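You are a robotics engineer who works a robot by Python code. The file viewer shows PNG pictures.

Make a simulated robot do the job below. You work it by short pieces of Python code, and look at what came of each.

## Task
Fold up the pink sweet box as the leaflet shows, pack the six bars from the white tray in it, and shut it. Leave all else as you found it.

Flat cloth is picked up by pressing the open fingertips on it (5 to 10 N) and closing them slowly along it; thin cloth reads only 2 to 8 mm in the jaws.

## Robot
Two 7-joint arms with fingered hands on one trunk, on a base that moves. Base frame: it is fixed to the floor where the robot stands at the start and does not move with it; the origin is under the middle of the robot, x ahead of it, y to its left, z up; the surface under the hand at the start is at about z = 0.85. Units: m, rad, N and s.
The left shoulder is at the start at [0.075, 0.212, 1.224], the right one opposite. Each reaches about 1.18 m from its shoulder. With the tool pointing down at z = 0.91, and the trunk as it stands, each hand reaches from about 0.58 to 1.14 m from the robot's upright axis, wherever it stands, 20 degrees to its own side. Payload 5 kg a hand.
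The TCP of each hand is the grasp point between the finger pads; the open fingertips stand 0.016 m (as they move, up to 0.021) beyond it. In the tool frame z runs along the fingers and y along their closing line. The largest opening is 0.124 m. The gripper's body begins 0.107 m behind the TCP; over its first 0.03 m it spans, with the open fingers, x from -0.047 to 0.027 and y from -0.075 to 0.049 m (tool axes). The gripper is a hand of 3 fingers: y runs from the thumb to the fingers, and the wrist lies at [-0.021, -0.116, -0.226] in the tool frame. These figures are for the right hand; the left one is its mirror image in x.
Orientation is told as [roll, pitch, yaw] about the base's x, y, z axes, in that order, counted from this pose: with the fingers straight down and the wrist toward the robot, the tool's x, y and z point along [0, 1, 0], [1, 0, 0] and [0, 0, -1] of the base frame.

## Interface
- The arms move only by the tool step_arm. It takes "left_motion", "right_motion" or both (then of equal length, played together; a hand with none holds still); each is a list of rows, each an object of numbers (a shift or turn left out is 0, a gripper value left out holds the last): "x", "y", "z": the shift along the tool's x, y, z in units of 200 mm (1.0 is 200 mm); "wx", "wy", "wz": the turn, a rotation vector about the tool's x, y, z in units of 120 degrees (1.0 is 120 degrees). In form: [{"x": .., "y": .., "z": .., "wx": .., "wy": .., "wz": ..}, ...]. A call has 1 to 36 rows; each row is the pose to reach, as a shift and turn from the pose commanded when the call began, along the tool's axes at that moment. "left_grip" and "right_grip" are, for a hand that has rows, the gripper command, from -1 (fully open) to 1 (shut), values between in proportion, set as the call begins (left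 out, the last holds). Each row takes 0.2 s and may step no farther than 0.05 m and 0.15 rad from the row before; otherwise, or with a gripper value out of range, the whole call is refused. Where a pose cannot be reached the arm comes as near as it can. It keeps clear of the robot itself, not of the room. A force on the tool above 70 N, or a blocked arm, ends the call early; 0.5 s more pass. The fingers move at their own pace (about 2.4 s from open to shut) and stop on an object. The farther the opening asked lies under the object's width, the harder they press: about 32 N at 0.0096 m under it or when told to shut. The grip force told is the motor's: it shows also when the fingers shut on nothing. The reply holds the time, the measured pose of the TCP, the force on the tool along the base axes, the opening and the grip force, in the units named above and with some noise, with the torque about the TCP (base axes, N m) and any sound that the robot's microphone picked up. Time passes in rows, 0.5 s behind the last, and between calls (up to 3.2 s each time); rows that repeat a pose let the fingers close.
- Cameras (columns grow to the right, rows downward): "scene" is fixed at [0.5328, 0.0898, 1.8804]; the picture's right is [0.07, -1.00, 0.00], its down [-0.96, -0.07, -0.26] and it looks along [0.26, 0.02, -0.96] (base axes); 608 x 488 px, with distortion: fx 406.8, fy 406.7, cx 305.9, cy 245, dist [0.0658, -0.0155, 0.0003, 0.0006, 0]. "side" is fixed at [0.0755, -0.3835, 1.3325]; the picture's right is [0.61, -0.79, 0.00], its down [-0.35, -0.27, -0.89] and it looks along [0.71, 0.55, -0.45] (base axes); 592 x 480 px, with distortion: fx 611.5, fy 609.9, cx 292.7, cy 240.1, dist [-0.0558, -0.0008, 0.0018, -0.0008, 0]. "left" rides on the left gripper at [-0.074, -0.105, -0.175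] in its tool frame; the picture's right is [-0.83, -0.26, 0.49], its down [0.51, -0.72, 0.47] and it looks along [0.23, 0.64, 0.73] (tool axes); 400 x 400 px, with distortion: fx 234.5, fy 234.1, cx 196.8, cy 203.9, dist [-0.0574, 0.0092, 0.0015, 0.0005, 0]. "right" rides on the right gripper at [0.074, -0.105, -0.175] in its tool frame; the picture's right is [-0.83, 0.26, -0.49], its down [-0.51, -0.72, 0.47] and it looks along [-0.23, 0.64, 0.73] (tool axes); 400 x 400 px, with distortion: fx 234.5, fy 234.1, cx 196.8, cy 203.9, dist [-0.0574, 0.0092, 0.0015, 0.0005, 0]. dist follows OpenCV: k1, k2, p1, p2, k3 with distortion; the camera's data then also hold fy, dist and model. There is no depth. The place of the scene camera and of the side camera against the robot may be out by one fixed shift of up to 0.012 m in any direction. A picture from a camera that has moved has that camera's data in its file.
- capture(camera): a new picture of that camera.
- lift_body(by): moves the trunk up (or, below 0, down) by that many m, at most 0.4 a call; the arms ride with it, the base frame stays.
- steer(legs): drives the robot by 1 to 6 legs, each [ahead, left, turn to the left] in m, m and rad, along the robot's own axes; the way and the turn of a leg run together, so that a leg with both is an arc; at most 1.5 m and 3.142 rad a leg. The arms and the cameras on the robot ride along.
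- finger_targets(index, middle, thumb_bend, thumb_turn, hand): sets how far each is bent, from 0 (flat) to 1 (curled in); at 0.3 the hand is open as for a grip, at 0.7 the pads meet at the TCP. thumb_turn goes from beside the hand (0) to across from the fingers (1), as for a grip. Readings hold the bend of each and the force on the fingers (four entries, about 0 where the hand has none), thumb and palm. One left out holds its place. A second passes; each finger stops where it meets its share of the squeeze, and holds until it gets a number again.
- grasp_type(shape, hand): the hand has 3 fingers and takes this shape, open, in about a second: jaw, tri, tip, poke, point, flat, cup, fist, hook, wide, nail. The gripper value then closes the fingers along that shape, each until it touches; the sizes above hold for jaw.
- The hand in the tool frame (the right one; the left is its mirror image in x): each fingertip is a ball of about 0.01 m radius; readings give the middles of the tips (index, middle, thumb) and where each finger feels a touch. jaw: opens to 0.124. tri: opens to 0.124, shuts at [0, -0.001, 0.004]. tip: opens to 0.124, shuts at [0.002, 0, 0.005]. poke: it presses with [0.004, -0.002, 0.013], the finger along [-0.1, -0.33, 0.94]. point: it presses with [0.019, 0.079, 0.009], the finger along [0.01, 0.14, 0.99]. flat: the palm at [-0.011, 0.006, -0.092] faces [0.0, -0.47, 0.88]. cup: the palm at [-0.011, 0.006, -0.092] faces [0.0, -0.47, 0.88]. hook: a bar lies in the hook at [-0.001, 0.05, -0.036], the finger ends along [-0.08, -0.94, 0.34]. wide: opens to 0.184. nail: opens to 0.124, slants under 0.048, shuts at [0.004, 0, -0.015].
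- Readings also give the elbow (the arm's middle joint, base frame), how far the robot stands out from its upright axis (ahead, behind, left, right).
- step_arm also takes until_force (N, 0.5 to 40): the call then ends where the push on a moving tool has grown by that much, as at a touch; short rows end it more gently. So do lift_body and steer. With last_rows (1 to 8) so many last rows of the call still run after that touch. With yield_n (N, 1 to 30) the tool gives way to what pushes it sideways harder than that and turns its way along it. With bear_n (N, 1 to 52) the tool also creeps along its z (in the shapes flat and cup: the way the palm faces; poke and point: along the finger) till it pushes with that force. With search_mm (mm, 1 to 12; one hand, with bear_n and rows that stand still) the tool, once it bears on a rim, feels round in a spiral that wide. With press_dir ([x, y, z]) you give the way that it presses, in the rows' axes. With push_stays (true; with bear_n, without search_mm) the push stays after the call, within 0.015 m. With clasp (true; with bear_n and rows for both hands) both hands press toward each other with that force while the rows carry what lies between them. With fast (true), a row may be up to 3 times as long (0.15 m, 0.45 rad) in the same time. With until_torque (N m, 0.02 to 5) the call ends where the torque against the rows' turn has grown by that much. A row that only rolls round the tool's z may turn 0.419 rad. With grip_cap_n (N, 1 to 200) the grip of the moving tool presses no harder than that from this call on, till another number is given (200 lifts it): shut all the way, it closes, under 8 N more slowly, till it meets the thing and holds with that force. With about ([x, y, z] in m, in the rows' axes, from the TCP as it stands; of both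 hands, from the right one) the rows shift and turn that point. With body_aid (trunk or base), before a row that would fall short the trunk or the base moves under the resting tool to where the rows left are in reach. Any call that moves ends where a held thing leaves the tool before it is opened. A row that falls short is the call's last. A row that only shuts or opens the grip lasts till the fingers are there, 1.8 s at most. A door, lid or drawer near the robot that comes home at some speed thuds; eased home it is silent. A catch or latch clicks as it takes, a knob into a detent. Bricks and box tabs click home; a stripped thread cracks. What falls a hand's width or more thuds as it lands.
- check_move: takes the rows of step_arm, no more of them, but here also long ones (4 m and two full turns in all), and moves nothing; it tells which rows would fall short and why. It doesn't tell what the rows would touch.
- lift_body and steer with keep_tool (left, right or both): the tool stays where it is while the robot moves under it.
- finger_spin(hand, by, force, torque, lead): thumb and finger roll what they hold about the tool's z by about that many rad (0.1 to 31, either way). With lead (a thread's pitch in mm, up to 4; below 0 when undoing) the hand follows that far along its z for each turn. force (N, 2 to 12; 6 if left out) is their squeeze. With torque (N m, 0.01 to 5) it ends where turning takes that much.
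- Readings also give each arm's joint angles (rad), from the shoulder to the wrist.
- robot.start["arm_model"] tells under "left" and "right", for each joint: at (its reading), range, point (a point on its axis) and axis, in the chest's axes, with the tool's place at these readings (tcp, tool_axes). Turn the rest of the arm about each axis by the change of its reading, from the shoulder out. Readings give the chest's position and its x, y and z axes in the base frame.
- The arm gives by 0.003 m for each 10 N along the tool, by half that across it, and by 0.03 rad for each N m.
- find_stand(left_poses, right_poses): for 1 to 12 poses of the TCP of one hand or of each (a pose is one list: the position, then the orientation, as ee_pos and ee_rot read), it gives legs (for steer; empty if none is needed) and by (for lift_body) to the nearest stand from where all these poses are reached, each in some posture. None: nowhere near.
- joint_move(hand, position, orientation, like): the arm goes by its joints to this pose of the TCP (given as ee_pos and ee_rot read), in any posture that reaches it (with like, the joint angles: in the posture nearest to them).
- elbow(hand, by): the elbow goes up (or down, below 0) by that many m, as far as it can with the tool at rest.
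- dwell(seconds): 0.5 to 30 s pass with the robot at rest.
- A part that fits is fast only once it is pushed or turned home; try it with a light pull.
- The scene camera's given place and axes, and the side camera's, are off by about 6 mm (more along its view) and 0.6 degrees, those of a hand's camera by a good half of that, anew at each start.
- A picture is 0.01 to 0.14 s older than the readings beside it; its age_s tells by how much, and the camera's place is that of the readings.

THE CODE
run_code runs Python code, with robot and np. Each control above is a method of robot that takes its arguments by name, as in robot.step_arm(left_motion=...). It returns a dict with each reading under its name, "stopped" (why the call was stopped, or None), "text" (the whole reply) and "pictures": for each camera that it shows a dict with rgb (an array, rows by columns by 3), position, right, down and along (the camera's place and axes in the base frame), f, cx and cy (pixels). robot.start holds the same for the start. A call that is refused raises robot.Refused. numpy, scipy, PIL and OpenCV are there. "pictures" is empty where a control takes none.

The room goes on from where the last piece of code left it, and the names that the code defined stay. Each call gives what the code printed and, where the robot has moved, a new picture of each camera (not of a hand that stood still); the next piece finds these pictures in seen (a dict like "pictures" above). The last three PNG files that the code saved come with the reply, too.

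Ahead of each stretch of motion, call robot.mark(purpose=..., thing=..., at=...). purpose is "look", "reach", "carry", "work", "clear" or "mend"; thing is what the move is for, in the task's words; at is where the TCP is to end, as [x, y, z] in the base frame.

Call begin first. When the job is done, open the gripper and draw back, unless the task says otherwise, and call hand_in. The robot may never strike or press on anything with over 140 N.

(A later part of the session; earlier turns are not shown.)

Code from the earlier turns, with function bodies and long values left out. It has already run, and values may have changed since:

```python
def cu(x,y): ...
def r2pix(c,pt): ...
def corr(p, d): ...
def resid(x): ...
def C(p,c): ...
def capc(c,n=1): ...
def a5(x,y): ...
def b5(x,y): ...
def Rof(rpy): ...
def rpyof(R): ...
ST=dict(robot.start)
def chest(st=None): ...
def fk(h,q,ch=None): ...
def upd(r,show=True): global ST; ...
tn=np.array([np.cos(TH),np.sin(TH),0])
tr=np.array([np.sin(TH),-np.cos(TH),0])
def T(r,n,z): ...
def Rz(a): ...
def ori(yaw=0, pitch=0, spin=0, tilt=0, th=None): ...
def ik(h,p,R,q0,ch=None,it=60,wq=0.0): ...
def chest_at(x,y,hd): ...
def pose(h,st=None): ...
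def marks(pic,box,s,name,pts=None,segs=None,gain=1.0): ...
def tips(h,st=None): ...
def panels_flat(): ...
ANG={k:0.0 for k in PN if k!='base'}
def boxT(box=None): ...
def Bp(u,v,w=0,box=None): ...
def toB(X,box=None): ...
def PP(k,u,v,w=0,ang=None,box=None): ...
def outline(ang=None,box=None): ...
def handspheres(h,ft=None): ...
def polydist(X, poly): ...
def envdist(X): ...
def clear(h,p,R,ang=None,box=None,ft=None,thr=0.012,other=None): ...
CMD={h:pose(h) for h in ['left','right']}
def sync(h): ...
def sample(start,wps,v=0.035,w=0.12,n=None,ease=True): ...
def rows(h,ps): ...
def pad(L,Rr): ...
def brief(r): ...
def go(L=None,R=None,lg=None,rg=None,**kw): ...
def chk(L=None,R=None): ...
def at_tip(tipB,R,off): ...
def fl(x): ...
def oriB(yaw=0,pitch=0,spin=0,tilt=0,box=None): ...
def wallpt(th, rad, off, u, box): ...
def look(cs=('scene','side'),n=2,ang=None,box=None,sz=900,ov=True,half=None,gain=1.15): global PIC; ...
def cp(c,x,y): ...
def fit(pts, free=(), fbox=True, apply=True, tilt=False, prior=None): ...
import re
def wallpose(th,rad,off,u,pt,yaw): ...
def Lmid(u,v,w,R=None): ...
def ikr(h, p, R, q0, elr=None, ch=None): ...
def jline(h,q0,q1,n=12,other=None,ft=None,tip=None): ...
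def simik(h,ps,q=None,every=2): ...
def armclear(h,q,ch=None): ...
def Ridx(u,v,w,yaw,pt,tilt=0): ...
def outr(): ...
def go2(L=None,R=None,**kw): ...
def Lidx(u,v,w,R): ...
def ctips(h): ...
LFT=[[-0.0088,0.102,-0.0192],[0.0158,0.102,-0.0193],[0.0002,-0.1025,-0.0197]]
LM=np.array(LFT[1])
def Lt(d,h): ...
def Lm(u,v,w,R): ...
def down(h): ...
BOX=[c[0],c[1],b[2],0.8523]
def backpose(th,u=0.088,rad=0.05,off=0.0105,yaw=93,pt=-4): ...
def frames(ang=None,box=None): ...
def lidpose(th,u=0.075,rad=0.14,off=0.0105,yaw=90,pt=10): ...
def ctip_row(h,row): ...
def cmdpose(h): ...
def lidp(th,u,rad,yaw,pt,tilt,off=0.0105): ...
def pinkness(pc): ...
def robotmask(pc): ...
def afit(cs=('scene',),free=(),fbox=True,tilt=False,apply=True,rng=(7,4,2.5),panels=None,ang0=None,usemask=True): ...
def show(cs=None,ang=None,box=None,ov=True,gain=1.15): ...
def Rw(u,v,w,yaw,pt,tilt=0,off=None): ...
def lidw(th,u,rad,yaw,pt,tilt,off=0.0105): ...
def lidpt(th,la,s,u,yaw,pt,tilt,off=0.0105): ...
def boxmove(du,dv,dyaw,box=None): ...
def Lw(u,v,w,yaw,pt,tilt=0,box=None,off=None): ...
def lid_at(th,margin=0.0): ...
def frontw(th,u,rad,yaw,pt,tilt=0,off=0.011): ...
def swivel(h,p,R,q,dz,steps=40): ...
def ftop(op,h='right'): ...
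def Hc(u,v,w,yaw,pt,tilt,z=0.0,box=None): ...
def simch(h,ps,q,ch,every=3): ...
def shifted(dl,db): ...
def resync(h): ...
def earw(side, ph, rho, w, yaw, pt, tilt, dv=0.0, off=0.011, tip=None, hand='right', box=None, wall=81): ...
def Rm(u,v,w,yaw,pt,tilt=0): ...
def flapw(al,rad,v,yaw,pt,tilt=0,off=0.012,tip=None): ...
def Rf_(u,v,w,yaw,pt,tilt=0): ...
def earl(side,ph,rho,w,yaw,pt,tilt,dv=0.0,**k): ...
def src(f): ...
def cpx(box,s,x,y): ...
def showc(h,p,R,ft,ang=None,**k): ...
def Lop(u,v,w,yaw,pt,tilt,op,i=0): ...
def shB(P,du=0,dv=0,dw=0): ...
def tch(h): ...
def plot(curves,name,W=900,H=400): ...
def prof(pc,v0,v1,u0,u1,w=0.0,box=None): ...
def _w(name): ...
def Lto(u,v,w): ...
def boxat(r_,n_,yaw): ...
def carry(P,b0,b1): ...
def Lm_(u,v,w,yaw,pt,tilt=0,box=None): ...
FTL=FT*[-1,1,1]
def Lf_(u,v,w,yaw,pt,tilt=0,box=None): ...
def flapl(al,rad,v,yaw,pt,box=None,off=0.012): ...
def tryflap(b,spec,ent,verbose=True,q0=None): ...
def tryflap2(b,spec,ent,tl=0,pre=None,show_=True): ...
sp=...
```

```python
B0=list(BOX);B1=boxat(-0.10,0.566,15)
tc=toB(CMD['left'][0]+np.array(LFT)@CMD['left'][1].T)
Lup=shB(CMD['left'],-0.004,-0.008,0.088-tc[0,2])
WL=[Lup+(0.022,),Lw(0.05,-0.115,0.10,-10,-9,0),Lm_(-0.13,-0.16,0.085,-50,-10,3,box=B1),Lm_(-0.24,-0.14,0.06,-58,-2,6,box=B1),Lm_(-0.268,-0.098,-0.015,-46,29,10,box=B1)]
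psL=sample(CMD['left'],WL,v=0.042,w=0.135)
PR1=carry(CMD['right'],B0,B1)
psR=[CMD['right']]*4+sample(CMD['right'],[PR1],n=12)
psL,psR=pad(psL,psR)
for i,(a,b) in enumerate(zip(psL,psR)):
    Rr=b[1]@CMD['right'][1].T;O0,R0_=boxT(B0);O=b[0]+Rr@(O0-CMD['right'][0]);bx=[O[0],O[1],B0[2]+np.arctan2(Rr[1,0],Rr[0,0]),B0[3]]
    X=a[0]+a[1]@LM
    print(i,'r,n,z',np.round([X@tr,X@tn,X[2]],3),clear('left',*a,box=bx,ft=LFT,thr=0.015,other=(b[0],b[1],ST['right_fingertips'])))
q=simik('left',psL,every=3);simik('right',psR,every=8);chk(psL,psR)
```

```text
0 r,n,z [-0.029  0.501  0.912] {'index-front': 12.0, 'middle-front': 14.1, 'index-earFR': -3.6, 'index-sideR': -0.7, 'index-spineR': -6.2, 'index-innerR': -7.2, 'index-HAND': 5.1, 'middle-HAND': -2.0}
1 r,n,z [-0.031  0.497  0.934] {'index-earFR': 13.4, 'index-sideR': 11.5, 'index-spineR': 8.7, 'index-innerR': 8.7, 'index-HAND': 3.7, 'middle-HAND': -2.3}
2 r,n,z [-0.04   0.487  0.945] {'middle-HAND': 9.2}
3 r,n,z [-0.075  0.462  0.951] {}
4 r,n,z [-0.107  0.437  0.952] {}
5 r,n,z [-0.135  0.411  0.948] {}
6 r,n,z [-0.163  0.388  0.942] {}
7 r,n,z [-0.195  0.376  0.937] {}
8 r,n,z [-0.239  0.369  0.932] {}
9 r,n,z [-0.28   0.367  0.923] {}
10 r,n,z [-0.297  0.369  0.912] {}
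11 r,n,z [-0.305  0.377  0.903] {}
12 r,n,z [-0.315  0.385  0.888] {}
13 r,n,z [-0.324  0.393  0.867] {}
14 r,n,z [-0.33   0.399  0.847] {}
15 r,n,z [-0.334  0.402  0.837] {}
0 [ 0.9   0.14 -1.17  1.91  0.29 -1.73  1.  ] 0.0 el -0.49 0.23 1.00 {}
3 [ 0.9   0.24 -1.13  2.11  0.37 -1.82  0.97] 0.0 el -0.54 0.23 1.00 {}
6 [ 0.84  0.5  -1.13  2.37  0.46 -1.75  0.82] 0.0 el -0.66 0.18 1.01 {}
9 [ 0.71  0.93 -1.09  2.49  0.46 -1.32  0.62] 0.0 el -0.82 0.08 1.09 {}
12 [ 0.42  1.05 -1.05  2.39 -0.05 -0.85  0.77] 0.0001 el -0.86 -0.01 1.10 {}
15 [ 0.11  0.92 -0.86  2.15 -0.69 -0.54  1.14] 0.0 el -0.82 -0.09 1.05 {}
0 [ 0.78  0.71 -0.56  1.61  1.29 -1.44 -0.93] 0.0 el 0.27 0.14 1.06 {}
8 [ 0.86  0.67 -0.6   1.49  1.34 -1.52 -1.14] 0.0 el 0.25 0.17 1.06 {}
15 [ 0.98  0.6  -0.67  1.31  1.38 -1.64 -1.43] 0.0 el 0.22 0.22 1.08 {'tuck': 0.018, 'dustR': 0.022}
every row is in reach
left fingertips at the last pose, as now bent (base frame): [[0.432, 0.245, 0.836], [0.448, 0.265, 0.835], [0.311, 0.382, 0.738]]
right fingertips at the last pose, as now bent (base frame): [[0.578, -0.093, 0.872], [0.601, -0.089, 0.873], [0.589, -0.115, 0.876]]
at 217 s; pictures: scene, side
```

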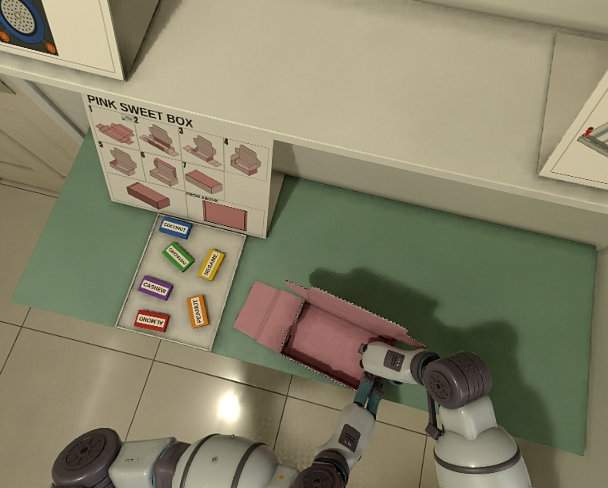

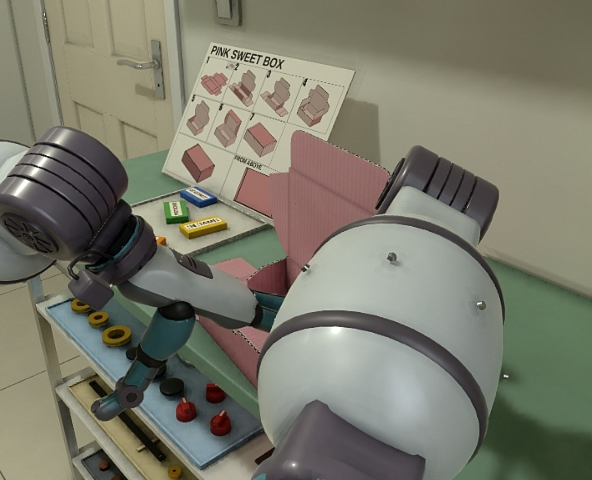

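```python
WL=[Lup+(0.022,),Lw(0.06,-0.085,0.102,-12,-9,0),Lm_(-0.07,-0.07,0.10,-52,-10,3,box=B1),Lm_(-0.2,-0.085,0.078,-60,-4,6,box=B1),Lm_(-0.262,-0.108,0.03,-53,14,8,box=B1),Lm_(-0.266,-0.096,-0.017,-46,29,10,box=B1)]
psL=sample(CMD['left'],WL,v=0.04,w=0.135)
psR=[CMD['right']]*3+sample(CMD['right'],[PR1],n=10)
psL,psR=pad(psL,psR);bad=False
for i,(a,b) in enumerate(zip(psL,psR)):
    Rr=b[1]@CMD['right'][1].T;O0,R0_=boxT(B0);O=b[0]+Rr@(O0-CMD['right'][0]);bx=[O[0],O[1],B0[2]+np.arctan2(Rr[1,0],Rr[0,0]),B0[3]]
    X=a[0]+a[1]@LM;c=clear('left',*a,box=bx,ft=LFT,thr=0.015,other=(b[0],b[1],ST['right_fingertips']))
    print(i,'r,n,z',np.round([X@tr,X@tn,X[2]],3),c)
    if i>2 and c and min(c.values())<5: bad=True
q=simik('left',psL,every=3)
if not bad:
    robot.mark(purpose="carry",thing="pink sweet box (turn it so its left flap overhangs the table edge)",at=fl(PR1[0]))
    r=go(psL,psR)
    BOX[:3]=B1[:3]
    look(('scene','left','side'));afit(('scene',),free=('back','front'));show()
    print(ST['left_joint angles'],outr(),'corner n',Bp(-0.248,-0.0633,0)@tn)
```

```text
0 r,n,z [-0.028  0.5    0.911] {'index-front': 11.1, 'middle-front': 13.4, 'index-earFR': -4.0, 'index-sideR': -1.0, 'index-spineR': -5.8, 'index-innerR': -7.5, 'index-HAND': 5.9, 'middle-HAND': -0.9}
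1 r,n,z [-0.031  0.497  0.932] {'index-front': 14.3, 'index-earFR': 11.7, 'index-sideR': 10.0, 'index-spineR': 7.1, 'index-innerR': 7.1, 'index-HAND': 4.2, 'middle-HAND': -2.0}
2 r,n,z [-0.039  0.49   0.946] {'index-HAND': 13.2, 'middle-HAND': 6.3}
3 r,n,z [-0.074  0.477  0.954] {}
4 r,n,z [-0.102  0.475  0.954] {}
5 r,n,z [-0.13   0.482  0.953] {}
6 r,n,z [-0.16   0.478  0.953] {}
7 r,n,z [-0.196  0.466  0.951] {}
8 r,n,z [-0.231  0.453  0.945] {}
9 r,n,z [-0.261  0.438  0.935] {}
10 r,n,z [-0.286  0.425  0.926] {}
11 r,n,z [-0.311  0.406  0.906] {}
12 r,n,z [-0.325  0.394  0.882] {}
13 r,n,z [-0.331  0.394  0.861] {}
14 r,n,z [-0.333  0.4    0.844] {}
15 r,n,z [-0.332  0.404  0.835] {}
0 [ 0.9   0.14 -1.17  1.91  0.29 -1.73  1.  ] 0.0 el -0.49 0.23 1.00 {}
3 [ 0.92  0.25 -1.12  2.08  0.41 -1.78  0.91] 0.0 el -0.54 0.23 1.01 {}
6 [ 0.93  0.51 -1.06  2.19  0.61 -1.61  0.61] 0.0 el -0.66 0.21 1.04 {}
9 [ 0.79  0.84 -1.01  2.35  0.61 -1.33  0.46] 0.0 el -0.79 0.12 1.08 {}
12 [ 0.33  1.05 -0.94  2.35  0.   -0.77  0.7 ] 0.0002 el -0.86 -0.03 1.10 {}
15 [ 0.02  0.86 -0.73  2.14 -0.59 -0.48  0.98] 0.0 el -0.80 -0.12 1.03 {}
t 221.6 stopped: None
  * right_touch: [[0.0091, 0.005, 0.0059], [-0.0153, 0.0035, 0.0051], [0.0001, -0.0046, 0.0024]]
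  * left joints allow a turn about the tool's z of: [1.571, -1.396]
  * right joints allow a turn about the tool's z of: [4.189, -1.92]
  left tipsB [[-175, -209, -21], [-196, -199, -18], [-260, -369, -116]] F [0.3, -0.1, 0.4] ff [0.0, 0.0, 0.0, 0.0, 0.0, 0.0] op 0.1835 err [-4.2 -0.4  0.6] elbow rnz -0.81 -0.11 1.04
  right tipsB [[93, 42, 21], [81, 64, 21], [110, 61, 24]] F [0.8, 0.4, 2.1] ff [12.4, 4.7, 0.0, 0.0, 17.6, 0.0] op 0.0027 err [-0.3  1.3  1.1] elbow rnz 0.22 0.22 1.08
scene crop (210, 278, 438, 397) scale 3.9
left crop (0, 0, 400, 400) scale 2.2
side crop (93, 107, 463, 435) scale 2.4
box r -0.0998 n 0.5684 yaw 13.3 [0.8523] {'back': 89.6, 'front': 90.4} n 179 med res 0.25 {'sc.front': 30}
[0.058, 0.895, -0.789, 2.15, -0.628, -0.511, 1.059] 0.313 corner n 0.4495803521179258
at 222 s; pictures: scene, right, left, side, a.png, b.png, c.png
```

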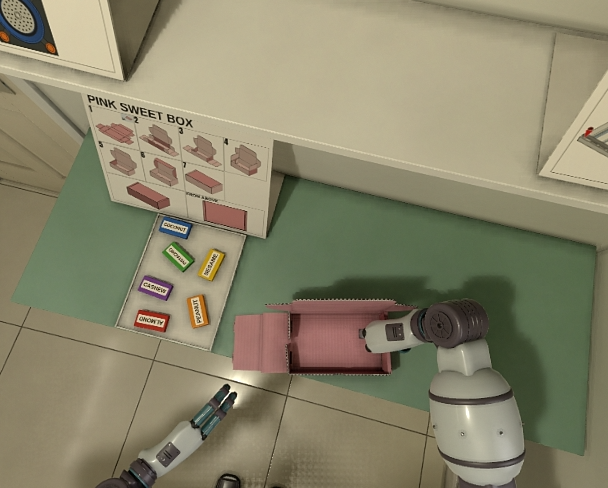

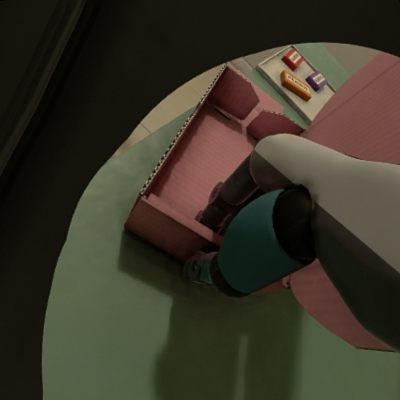

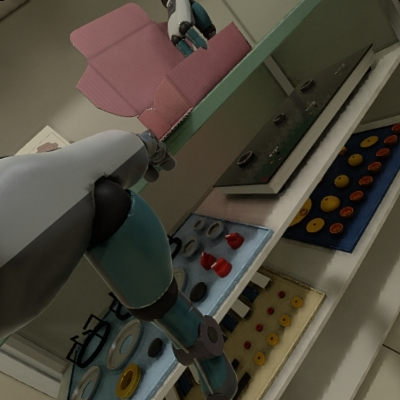

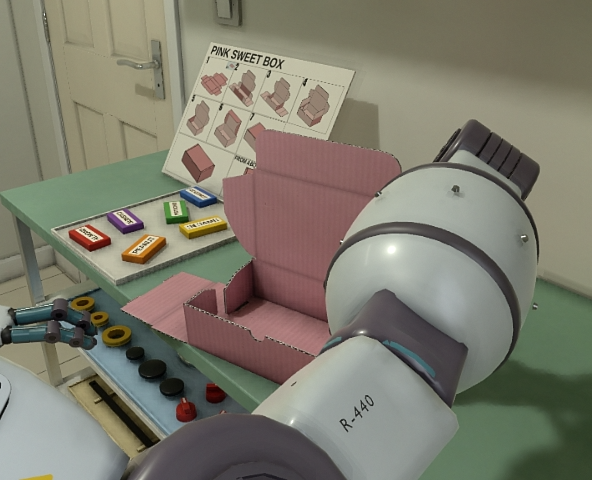

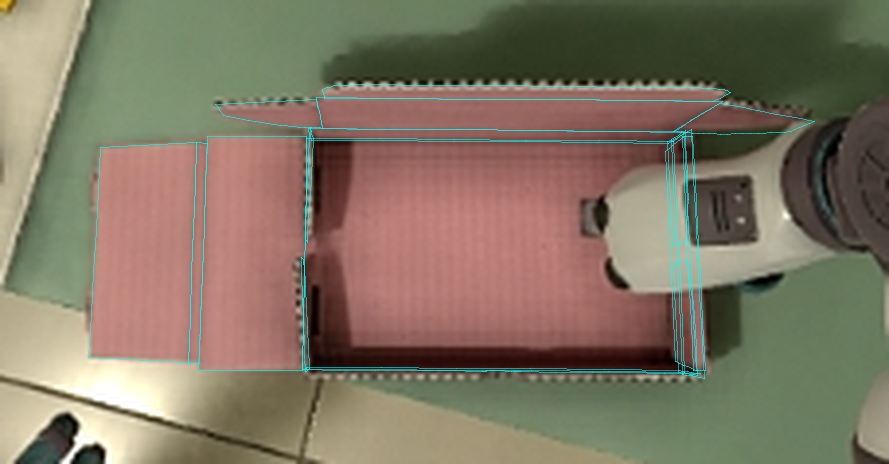

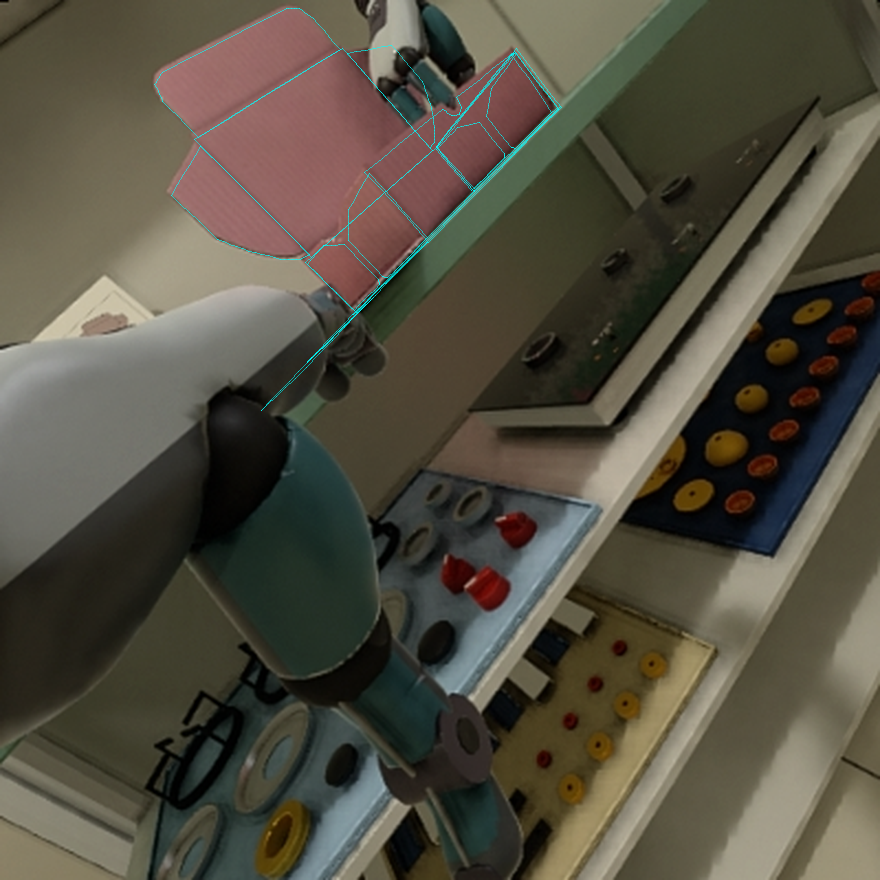

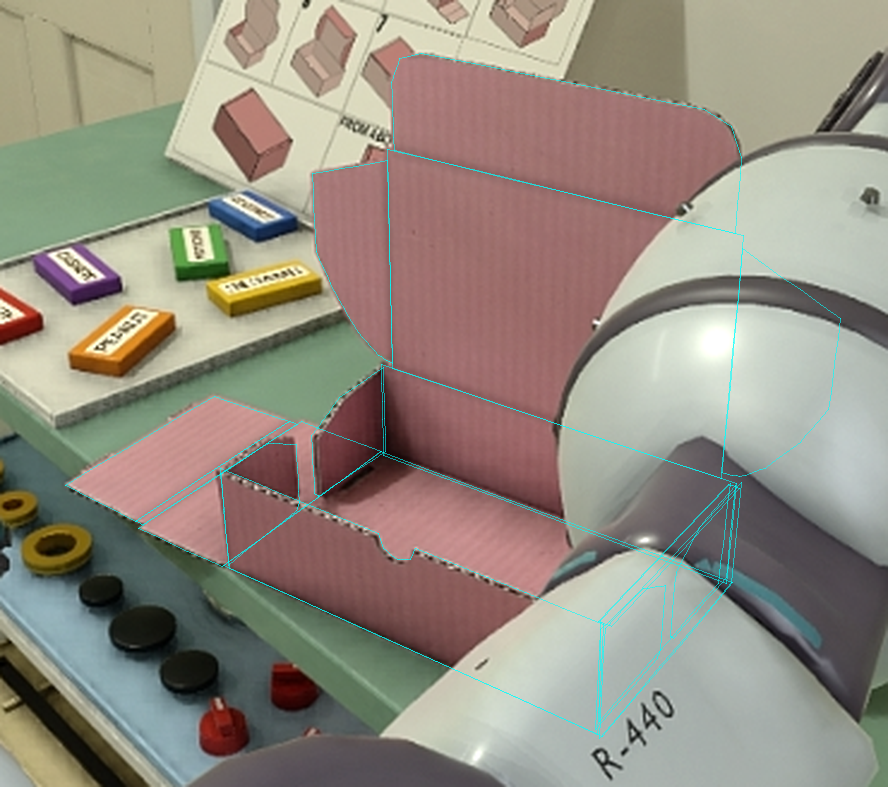

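```python
ANG.update(front=88,back=88,earFL=84,earBL=88)
print(np.round(toB(tips('right'))*1000),np.round(toB(CMD['right'][0])*1000))
OPH=0.124;FH=np.array(ftop(OPH));FHM=FH[:2].mean(0)
HOLD=Rw(0.012,-0.006,0.016,80,-6,0,off=FHM)
p0,R0_=CMD['right']
WR=[shB(CMD['right'],0,0,0.012)+(0.005,),(shB(HOLD,0.016,0,0.012)[0],oriB(86,-6))+(0.004,),shB(HOLD,0,0,0.006)+(0.006,),HOLD+(0.005,)]
psR=sample(CMD['right'],WR,w=0.04)
for i,a in enumerate(psR):
    op=min(0.003+0.052*0.2*(i+0.5),OPH);ft=ftop(op);print(i,round(op,3),np.round(toB(a[0]+np.array(ft)@a[1].T)*1000).astype(int).tolist(),clear('right',*a,ft=ft,thr=0.008))
simik('right',psR,every=20)
ENT=Lm_(-0.240,-0.058,-0.023,-46,30,10)
print('entry n',(ENT[0]+ENT[1]@LM)@tn,clear('left',*ENT,ft=LFT,thr=0.02))
print(np.round(toB(tips('left'))*1000))
```

```text
[[ 99.  -8.  21.]
 [ 98.  17.  21.]
 [123.   3.  24.]] [111.   3.  25.]
0 0.008 [[98, -7, 21], [97, 18, 21], [125, 3, 25]] {'middle-earBR': 6.2, 'thumb-earBR': 0.7, 'index-earFR': 5.1, 'thumb-earFR': 3.7, 'thumb-sideR': -2.7, 'thumb-spineR': 3.5, 'index-innerR': 1.6, 'middle-innerR': 2.7, 'thumb-innerR': 3.8}
1 0.019 [[93, -7, 25], [92, 18, 25], [131, 3, 31]] {'thumb-earBR': 5.9, 'thumb-sideR': 2.6, 'thumb-spineR': 6.7, 'index-innerR': 6.7, 'middle-innerR': 7.7}
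2 0.029 [[88, -7, 26], [87, 18, 26], [136, 4, 33]] {'thumb-sideR': 7.9}
3 0.039 [[82, -9, 25], [82, 16, 25], [141, 2, 33]] {}
4 0.05 [[76, -12, 25], [76, 13, 25], [145, -2, 34]] {}
5 0.06 [[69, -16, 24], [69, 9, 24], [148, -7, 34]] {}
6 0.071 [[61, -20, 24], [62, 5, 24], [151, -13, 35]] {}
7 0.081 [[53, -24, 24], [54, 1, 24], [154, -19, 36]] {}
8 0.091 [[45, -26, 25], [47, -1, 25], [156, -23, 38]] {}
9 0.102 [[37, -27, 25], [39, -2, 25], [159, -26, 39]] {}
10 0.112 [[26, -24, 26], [29, 1, 26], [158, -29, 41]] {}
11 0.123 [[14, -21, 25], [17, 4, 25], [155, -32, 40]] {'thumb-sideR': 7.5, 'thumb-spineR': 7.5}
12 0.124 [[10, -18, 22], [14, 6, 22], [152, -34, 38]] {'thumb-sideR': 3.7, 'thumb-spineR': 3.7}
13 0.124 [[10, -18, 18], [14, 6, 18], [152, -34, 34]] {'thumb-earFR': 6.5, 'thumb-sideR': 2.1, 'thumb-spineR': 2.1, 'thumb-innerR': 6.5}
14 0.124 [[10, -18, 16], [14, 6, 16], [152, -34, 32]] {'index-base': 6.0, 'middle-base': 6.0, 'thumb-earFR': 5.3, 'thumb-sideR': 0.5, 'thumb-spineR': 0.5, 'thumb-innerR': 5.3}
0 [ 0.98  0.6  -0.67  1.32  1.38 -1.64 -1.42] 0.0 el 0.22 0.22 1.08 {}
14 [ 0.88  0.64 -0.62  1.49  1.35 -1.54 -1.16] 0.0 el 0.24 0.18 1.06 {}
entry n 0.45658408796926486 {'middle-table': 8.1, 'index-innerL': 14.3, 'middle-innerL': -3.6}
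[[-248. -127.  -21.]
 [-263. -109.  -18.]
 [-391. -238. -116.]]
at 222 s; pictures: none, as the robot has not moved
```

```python
HOLD=Rw(0.034,-0.002,0.0135,81,-6,0,off=FHM)
WR=[shB(CMD['right'],0,0,0.011)+(0.005,),shB(HOLD,0.002,0,0.011)+(0.004,),HOLD+(0.004,)]
psR=sample(CMD['right'],WR,w=0.03,n=12,ease=False)
for i,a in list(enumerate(psR))[2::3]:
    op=min(0.003+0.052*0.2*(i+0.5),OPH);ft=ftop(op);print(i,round(op,3),np.round(toB(a[0]+np.array(ft)@a[1].T)*1000).astype(int).tolist(),clear('right',*a,ft=ft,thr=0.008))
robot.mark(purpose="reach",thing="floor of the pink sweet box (hold it down)",at=fl(HOLD[0]))
r=go(R=psR,rg=1-2*OPH/0.184,grip_cap_n=200)
if r['stopped']:
    k=int(re.search(r'row (\d+)',r['stopped']).group(1));r=go(R=sample(CMD['right'],psR[k:][::3]+[psR[-1]],n=max(12-k,2),ease=False))
print(ST['right_opening'])
look(('scene','right'));afit(('scene',),free=('back','front'));show()
```

```text
2 0.029 [[87, -7, 25], [87, 18, 25], [136, 3, 32]] {'thumb-sideR': 7.8}
5 0.06 [[69, -15, 22], [71, 10, 22], [149, -11, 32]] {}
8 0.091 [[51, -17, 22], [54, 8, 22], [161, -25, 34]] {}
11 0.123 [[33, -14, 13], [37, 10, 13], [174, -28, 29]] {'index-table': 5.6, 'middle-table': 5.6, 'index-base': 3.3, 'middle-base': 3.3}
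t 224.5 stopped: None
  * right joints allow a turn about the tool's z of: [3.84, -2.094]
  left tipsB [[-248, -127, -22], [-264, -109, -18], [-391, -238, -116]] F [0.2, 0.0, -0.1] ff [0.0, 0.1, 0.0, 0.0, 0.1, 0.1] op 0.1835 err [-4.6 -0.2  0.1] elbow rnz -0.81 -0.11 1.04
  right tipsB [[34, -14, 15], [36, 11, 14], [177, -27, 32]] F [0.3, -0.3, 0.4] ff [0.0, 0.1, 0.1, 0.0, 0.0, 0.0] op 0.1178 err [ 1.1 -1.   1. ] elbow rnz 0.23 0.19 1.07
0.1178
scene crop (210, 273, 440, 397) scale 3.9
right crop (0, 0, 400, 400) scale 2.2
box r -0.0992 n 0.5674 yaw 13.4 [0.8523] {'back': 89.7, 'front': 90.1} n 184 med res 0.32 {'sc.front': 28}
at 225 s; pictures: scene, right, side, a.png, b.png
```

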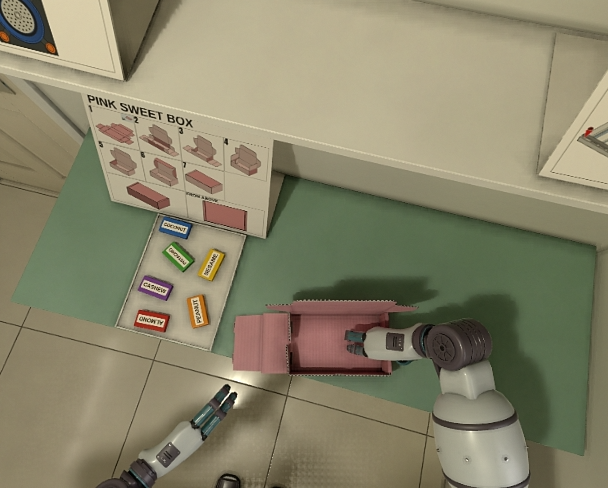

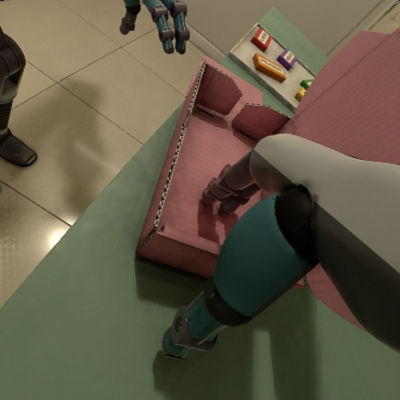

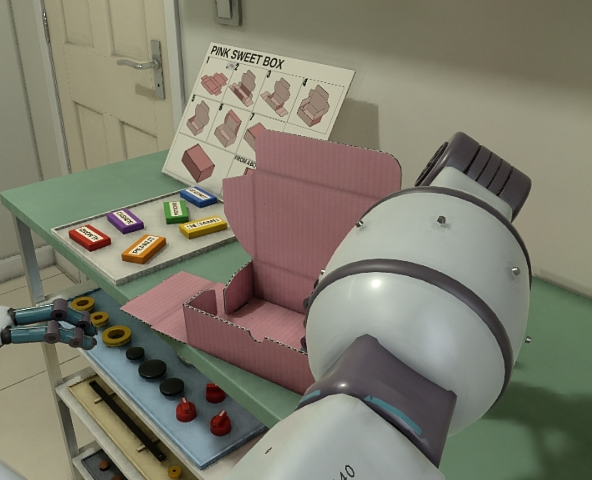

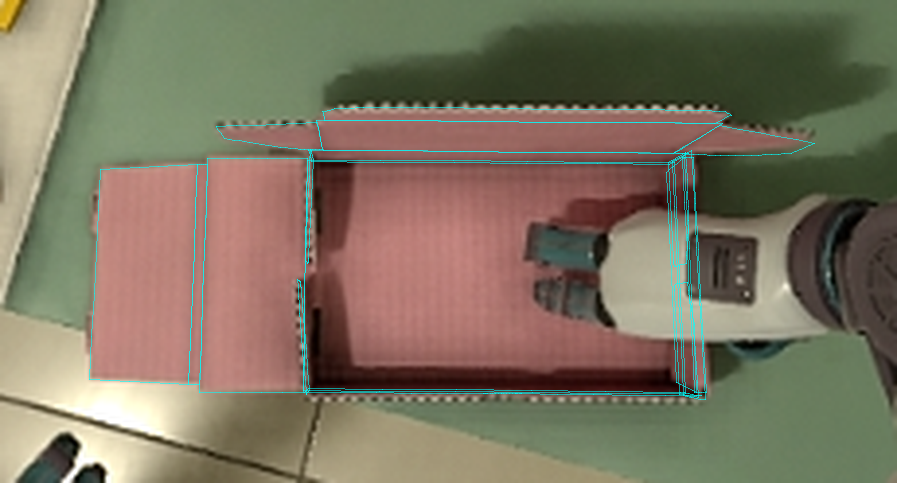

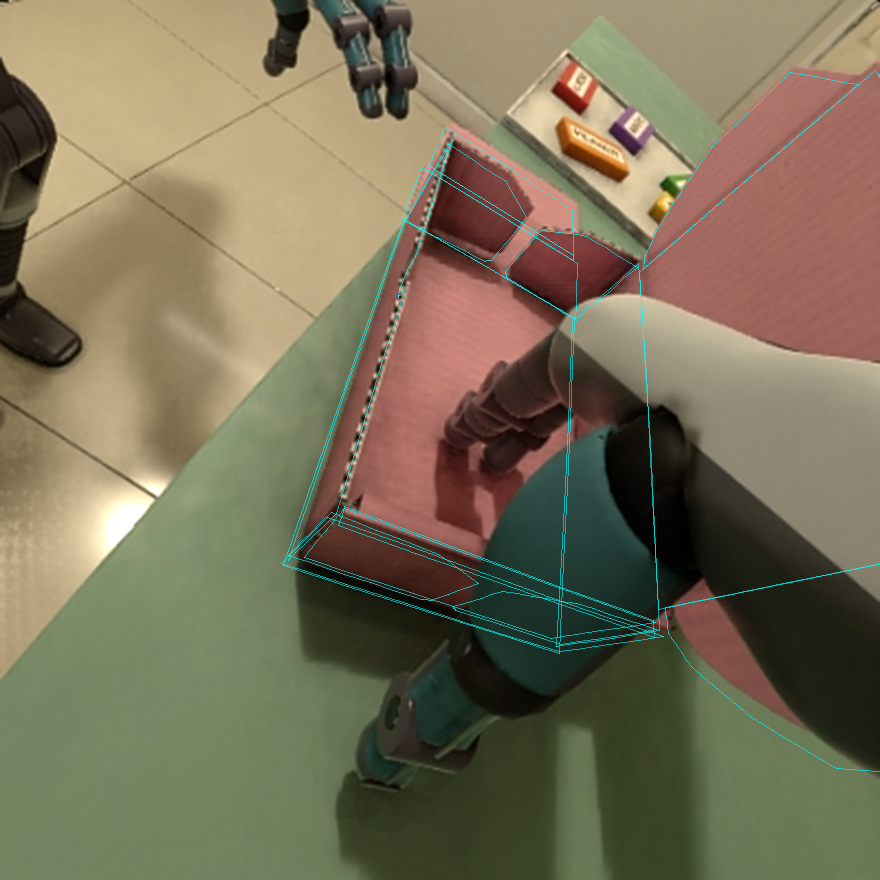

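```python
robot.mark(purpose="work",thing="floor of the pink sweet box (hold it down)",at=fl(shB(CMD['right'],0,0,-0.004)[0]))
r=go(R=[CMD['right']]*5,bear_n=24,press_dir=down('right'),push_stays=True)
resync('left');print(np.round((CMD['left'][0]-pose('left')[0])*1000,1))
look(('scene',));afit(('scene',),free=('back','front'));ANG.update(front=88,back=88)
def fl_(al,rad,v,yaw,pt,t=0):
    a=np.radians(al);return Lm_(-(0.117+rad*np.cos(a)+0.012*np.sin(a)),v,-0.001+rad*np.sin(a)-0.012*np.cos(a),-yaw,pt,t)
ENT=Lm_(-0.2395,-0.0585,-0.023,-46,30,10);print('entry n',(ENT[0]+ENT[1]@LM)@tn)
WB=[Lm_(-0.248,-0.072,-0.024,-46,30,10)+(0.016,),ENT+(0.01,),fl_(2,0.121,-0.060,46,30,10)+(0.012,),fl_(9,0.12,-0.058,47,30,10)+(0.014,),fl_(17,0.118,-0.048,50,29,9),fl_(30,0.117,-0.03,56,25,7),fl_(45,0.116,-0.014,63,20,5),fl_(60,0.116,-0.004,71,14,3)]
Lp=sample(CMD['left'],WB,v=0.02)
oth=(pose('right')[0],pose('right')[1],ST['right_fingertips'])
for i,a in enumerate(Lp):
    tp=toB(a[0]+a[1]@LM);al=np.degrees(np.arctan2(tp[2]+0.001,-tp[0]-0.117))+5.9
    print(i,np.round(tp,3),round(al),clear('left',*a,ft=LFT,ang={'sideL':max(al,0)},thr=0.015,other=oth))
q=simik('left',Lp,every=3)
```

```text
t 225.8 stopped: None
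  * left_mean force: [-0.02, 0.05, 0.05]
  * right_mean force: [-0.39, -1.78, 13.36]
  * right_touch: [-, [-0.0104, 0.0731, 0.0149], -]
  * right joints allow a turn about the tool's z of: [4.014, -2.094]
  left tipsB [[-249, -128, -20], [-265, -110, -17], [-392, -239, -115]] F [0.5, 0.3, 0.7] ff [0.0, 0.0, 0.1, 0.0, 0.0, 0.1] op 0.1835 err [-6.9  0.6  1.7] elbow rnz -0.81 -0.11 1.04
  right tipsB [[32, -13, 11], [36, 11, 11], [175, -25, 22]] F [-0.3, -3.0, 21.4] ff [0.0, 21.6, 0.0, 0.0, 0.0, 0.0] op 0.1229 err [0. 0. 0.] elbow rnz 0.23 0.18 1.06
[ 3.6 -0.6 -2.1]
scene crop (210, 278, 440, 397) scale 3.9
box r -0.0994 n 0.5674 yaw 13.4 [0.8523] {'back': 89.7, 'front': 90.1} n 187 med res 0.36 {'sc.front': 29}
entry n 0.454927237976454
0 [-0.261 -0.099 -0.02 ] -2 {}
1 [-0.255 -0.085 -0.023] -3 {}
2 [-0.249 -0.074 -0.024] -4 {'middle-innerL': 11.1}
3 [-0.243 -0.063 -0.024] -4 {'middle-innerL': 1.2}
4 [-0.239 -0.059 -0.023] -4 {'middle-table': 9.8, 'index-innerL': 14.4, 'middle-innerL': -3.6}
5 [-0.238 -0.06  -0.01 ] 2 {'middle-table': 10.9, 'index-innerL': 9.6, 'middle-innerL': -6.3}
6 [-0.238 -0.059  0.003] 8 {'middle-table': 10.2, 'index-innerL': 7.5, 'middle-innerL': -6.2}
7 [-0.234 -0.051  0.018] 15 {'middle-table': 13.1, 'index-innerL': 0.5, 'middle-innerL': -9.8}
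8 [-0.23  -0.041  0.032] 22 {'index-innerL': -6.5, 'middle-innerL': -10.9}
9 [-0.225 -0.031  0.045] 29 {'index-innerL': -10.5, 'middle-innerL': -10.5}
10 [-0.218 -0.023  0.058] 36 {'index-innerL': -10.6, 'middle-innerL': -8.7}
11 [-0.209 -0.015  0.07 ] 44 {'index-innerL': -11.3, 'middle-innerL': -6.8}
12 [-0.199 -0.009  0.082] 51 {'index-innerL': -10.1, 'middle-innerL': -5.0}
13 [-0.19  -0.006  0.09 ] 57 {'index-innerL': -8.6, 'middle-innerL': -3.3}
14 [-0.185 -0.004  0.093] 60 {'index-innerL': -7.7, 'middle-innerL': -2.4}
0 [ 0.08  0.88 -0.8   2.13 -0.62 -0.5   1.05] 0.0 el -0.81 -0.10 1.03 {}
3 [ 0.18  0.85 -0.83  2.05 -0.57 -0.44  1.03] 0.0002 el -0.80 -0.07 1.02 {}
6 [ 0.24  0.89 -0.86  2.1  -0.5  -0.48  1.  ] 0.0 el -0.81 -0.05 1.04 {}
9 [ 0.59  1.03 -1.1   2.13 -0.07 -0.43  0.84] 0.0 el -0.85 0.03 1.11 {}
12 [ 1.15  1.08 -1.52  2.1   0.56 -0.39  0.48] 0.0 el -0.86 0.13 1.20 {}
14 [ 1.37  1.05 -1.7   2.06  0.86 -0.38  0.29] 0.0 el -0.85 0.16 1.24 {}
at 226 s; pictures: scene, right, side, a.png
```

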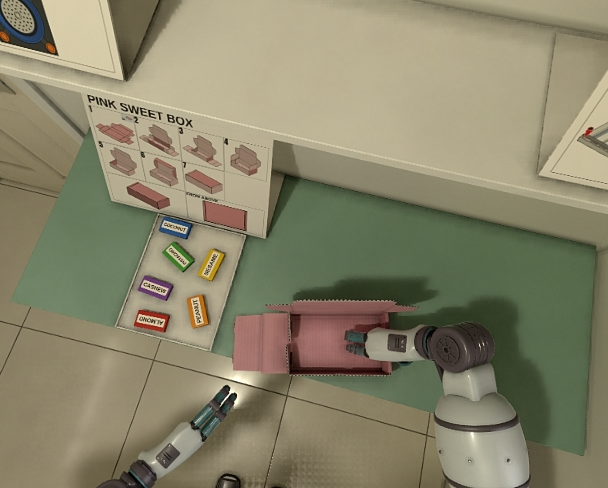

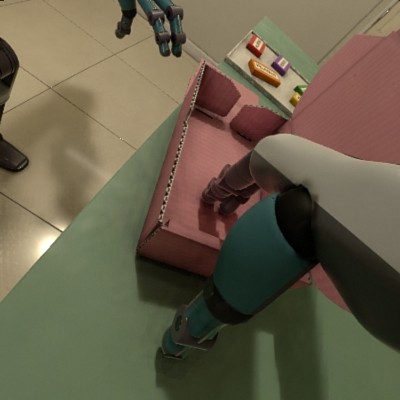

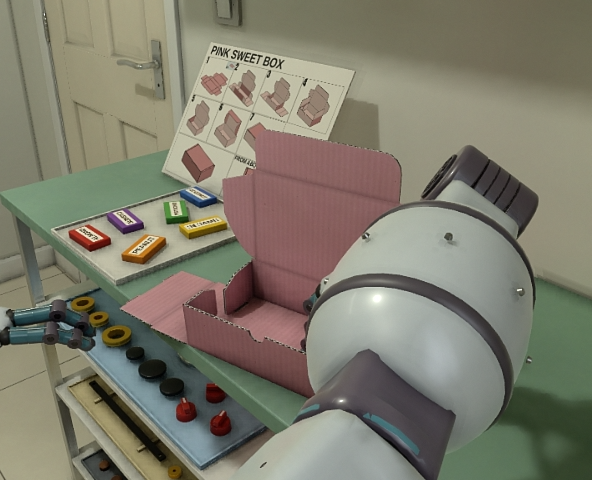

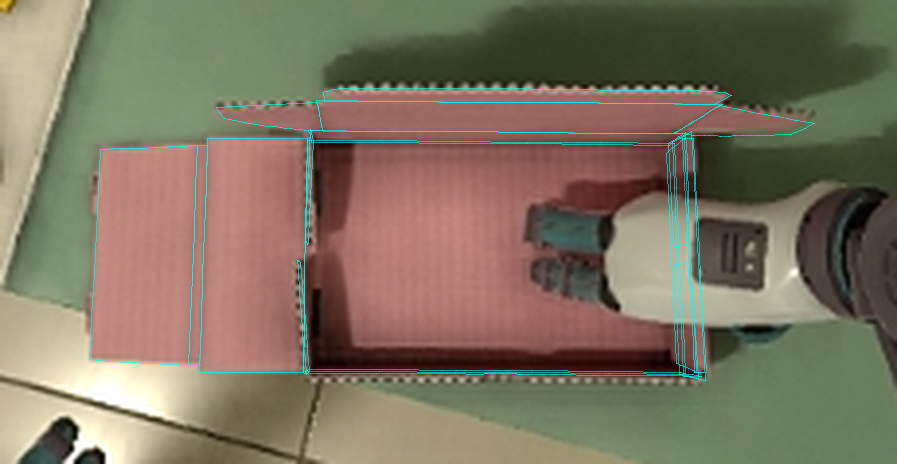

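```python
Lp=[(p+np.array([0.0025,0,-0.001]),R) for p,R in Lp]
robot.mark(purpose="work",thing="left side wall of the pink sweet box",at=fl(Lp[-1][0]))
r=go(L=Lp)
print(ST['left_joint angles'])
ANG.update(sideL=62,spineL=4,innerL=3)
look(('scene','side','left'))
```

```text
t 230.0 stopped: None
  * left_touch: [[-0.0137, 0.1099, -0.0226], -, -]
  * right_touch: [-, [-0.0136, 0.0759, 0.0147], -]
  * left joints allow a turn about the tool's z of: [0.175, -2.094]
  left tipsB [[-180, -25, 90], [-188, -1, 90], [-371, -79, 41]] F [0.2, 2.0, 0.8] ff [1.2, 0.0, 0.1, 0.1, 0.0, 0.0] op 0.1838 err [-0.3  1.5 -1. ] elbow rnz -0.85 0.15 1.20
  right tipsB [[32, -11, 12], [34, 15, 11], [174, -25, 21]] F [1.0, -0.8, 23.9] ff [0.1, 24.1, 0.0, 0.0, 0.1, 0.1] op 0.1252 err [ 1.2  0.8 -0.2] elbow rnz 0.24 0.18 1.06
[1.175, 1.045, -1.457, 2.058, 0.948, -0.466, 0.124]
scene crop (237, 274, 440, 397) scale 4.4
side crop (127, 105, 466, 436) scale 2.7
left crop (0, 0, 400, 400) scale 2.2
at 230 s; pictures: scene, left, side, a.png, b.png, c.png
```

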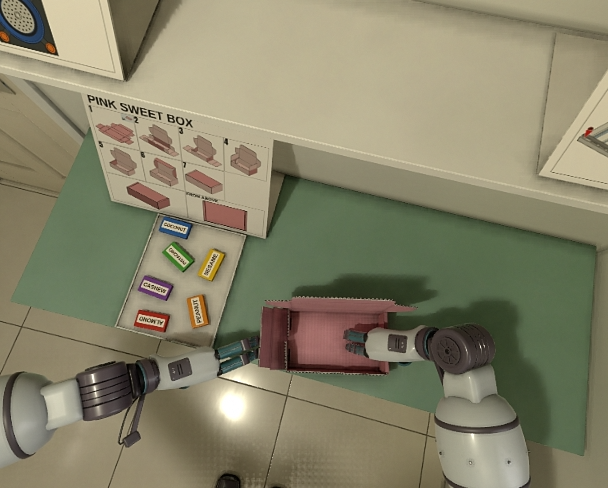

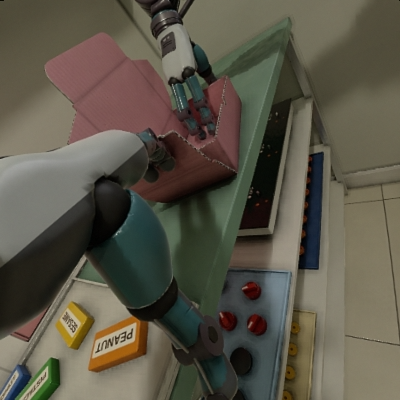

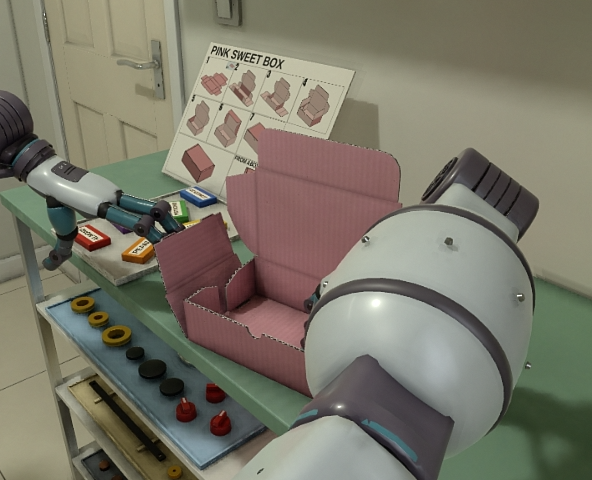

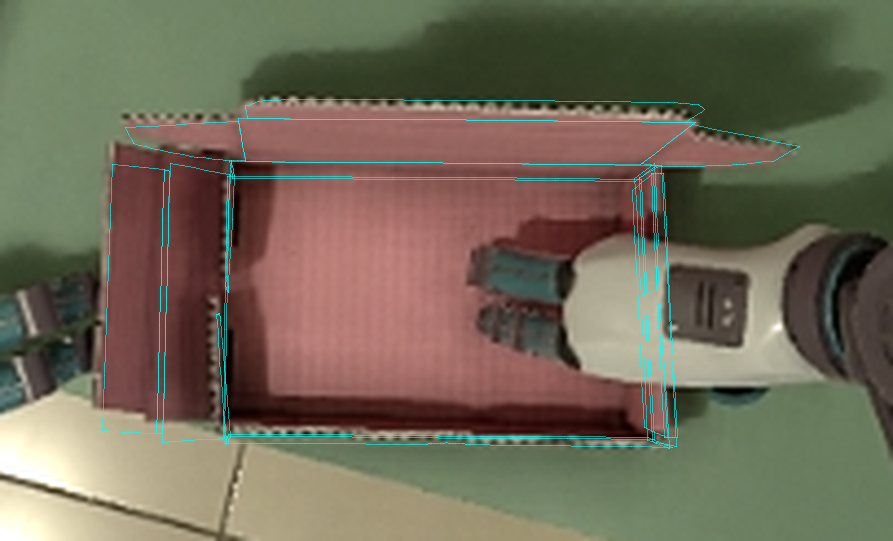

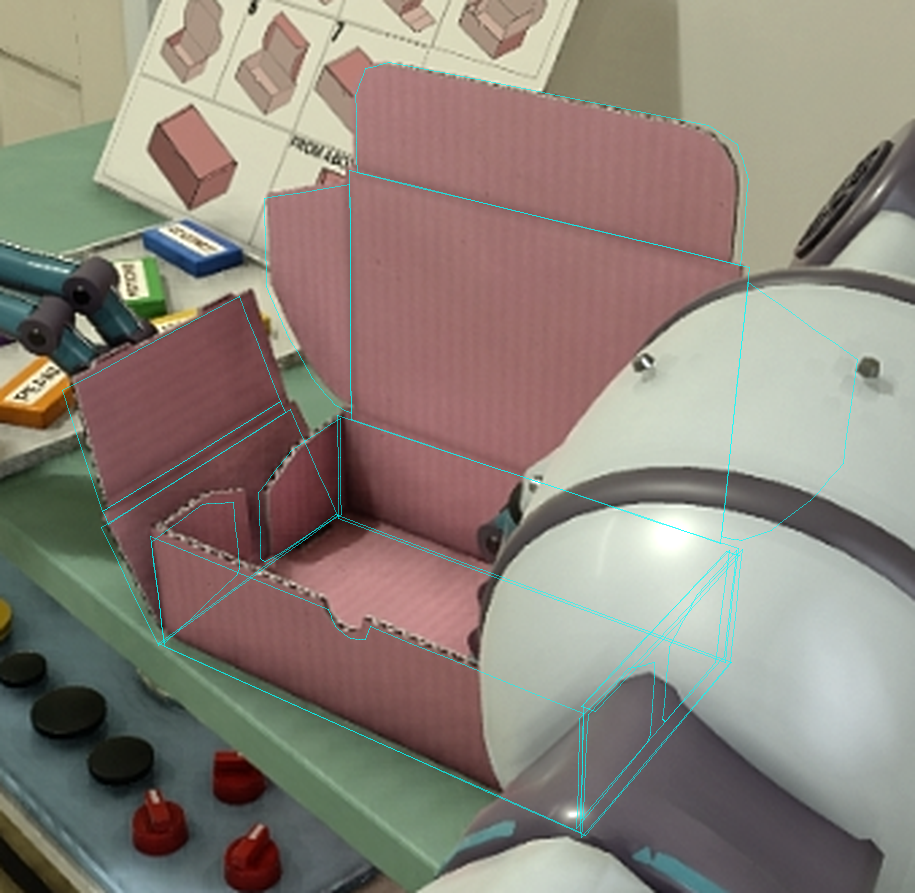

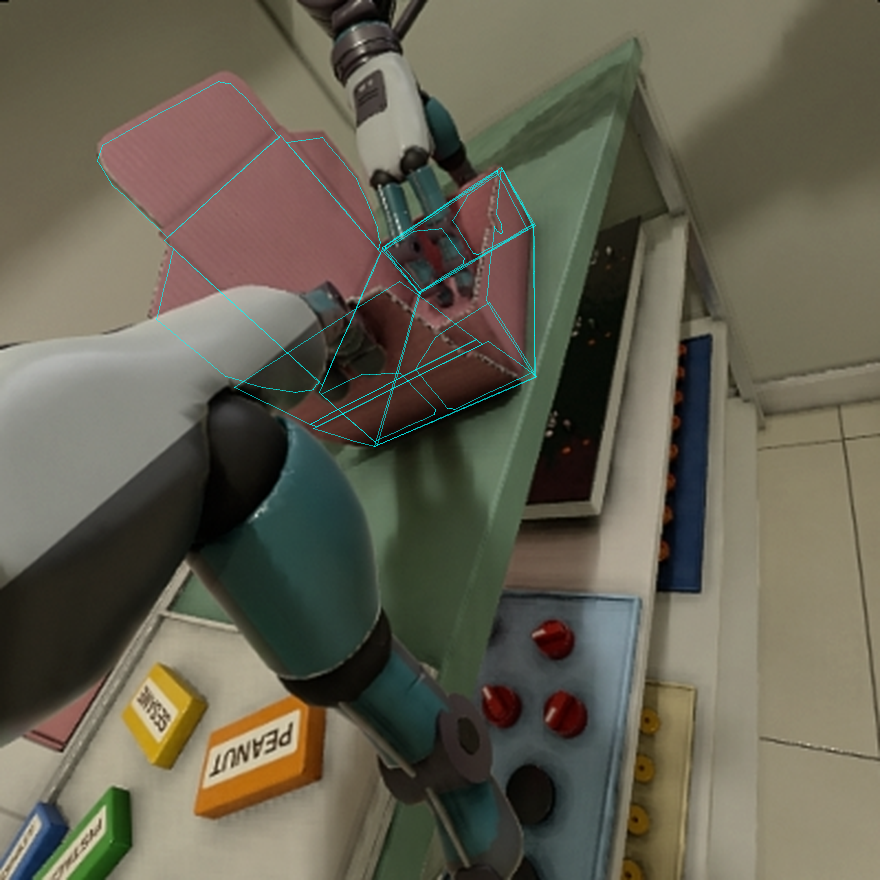

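```python
ANG.update(front=90,back=89.5,sideL=60)
BOX[:3]=boxat(-0.0994,0.572,11.5)[:3]
afit(('scene','side'),free=('back','front','sideL'),rng=(5,3,2));show(('scene','side','left'))
print(np.round(toB(tips('left'))*1000),np.round(toB(tips('right'))*1000))
```

```text
box r -0.1018 n 0.5715 yaw 11.6 [0.8523] {'back': 89.7, 'front': 89.9, 'sideL': 61.7} n 158 med res 0.38 {'sc.front': 29, 'sc.sideL': 9}
[[-178.  -35.   90.]
 [-186.  -12.   90.]
 [-367.  -95.   41.]] [[ 34. -15.  12.]
 [ 35.  11.  11.]
 [176. -24.  21.]]
at 230 s; pictures: a.png, b.png, c.png
```

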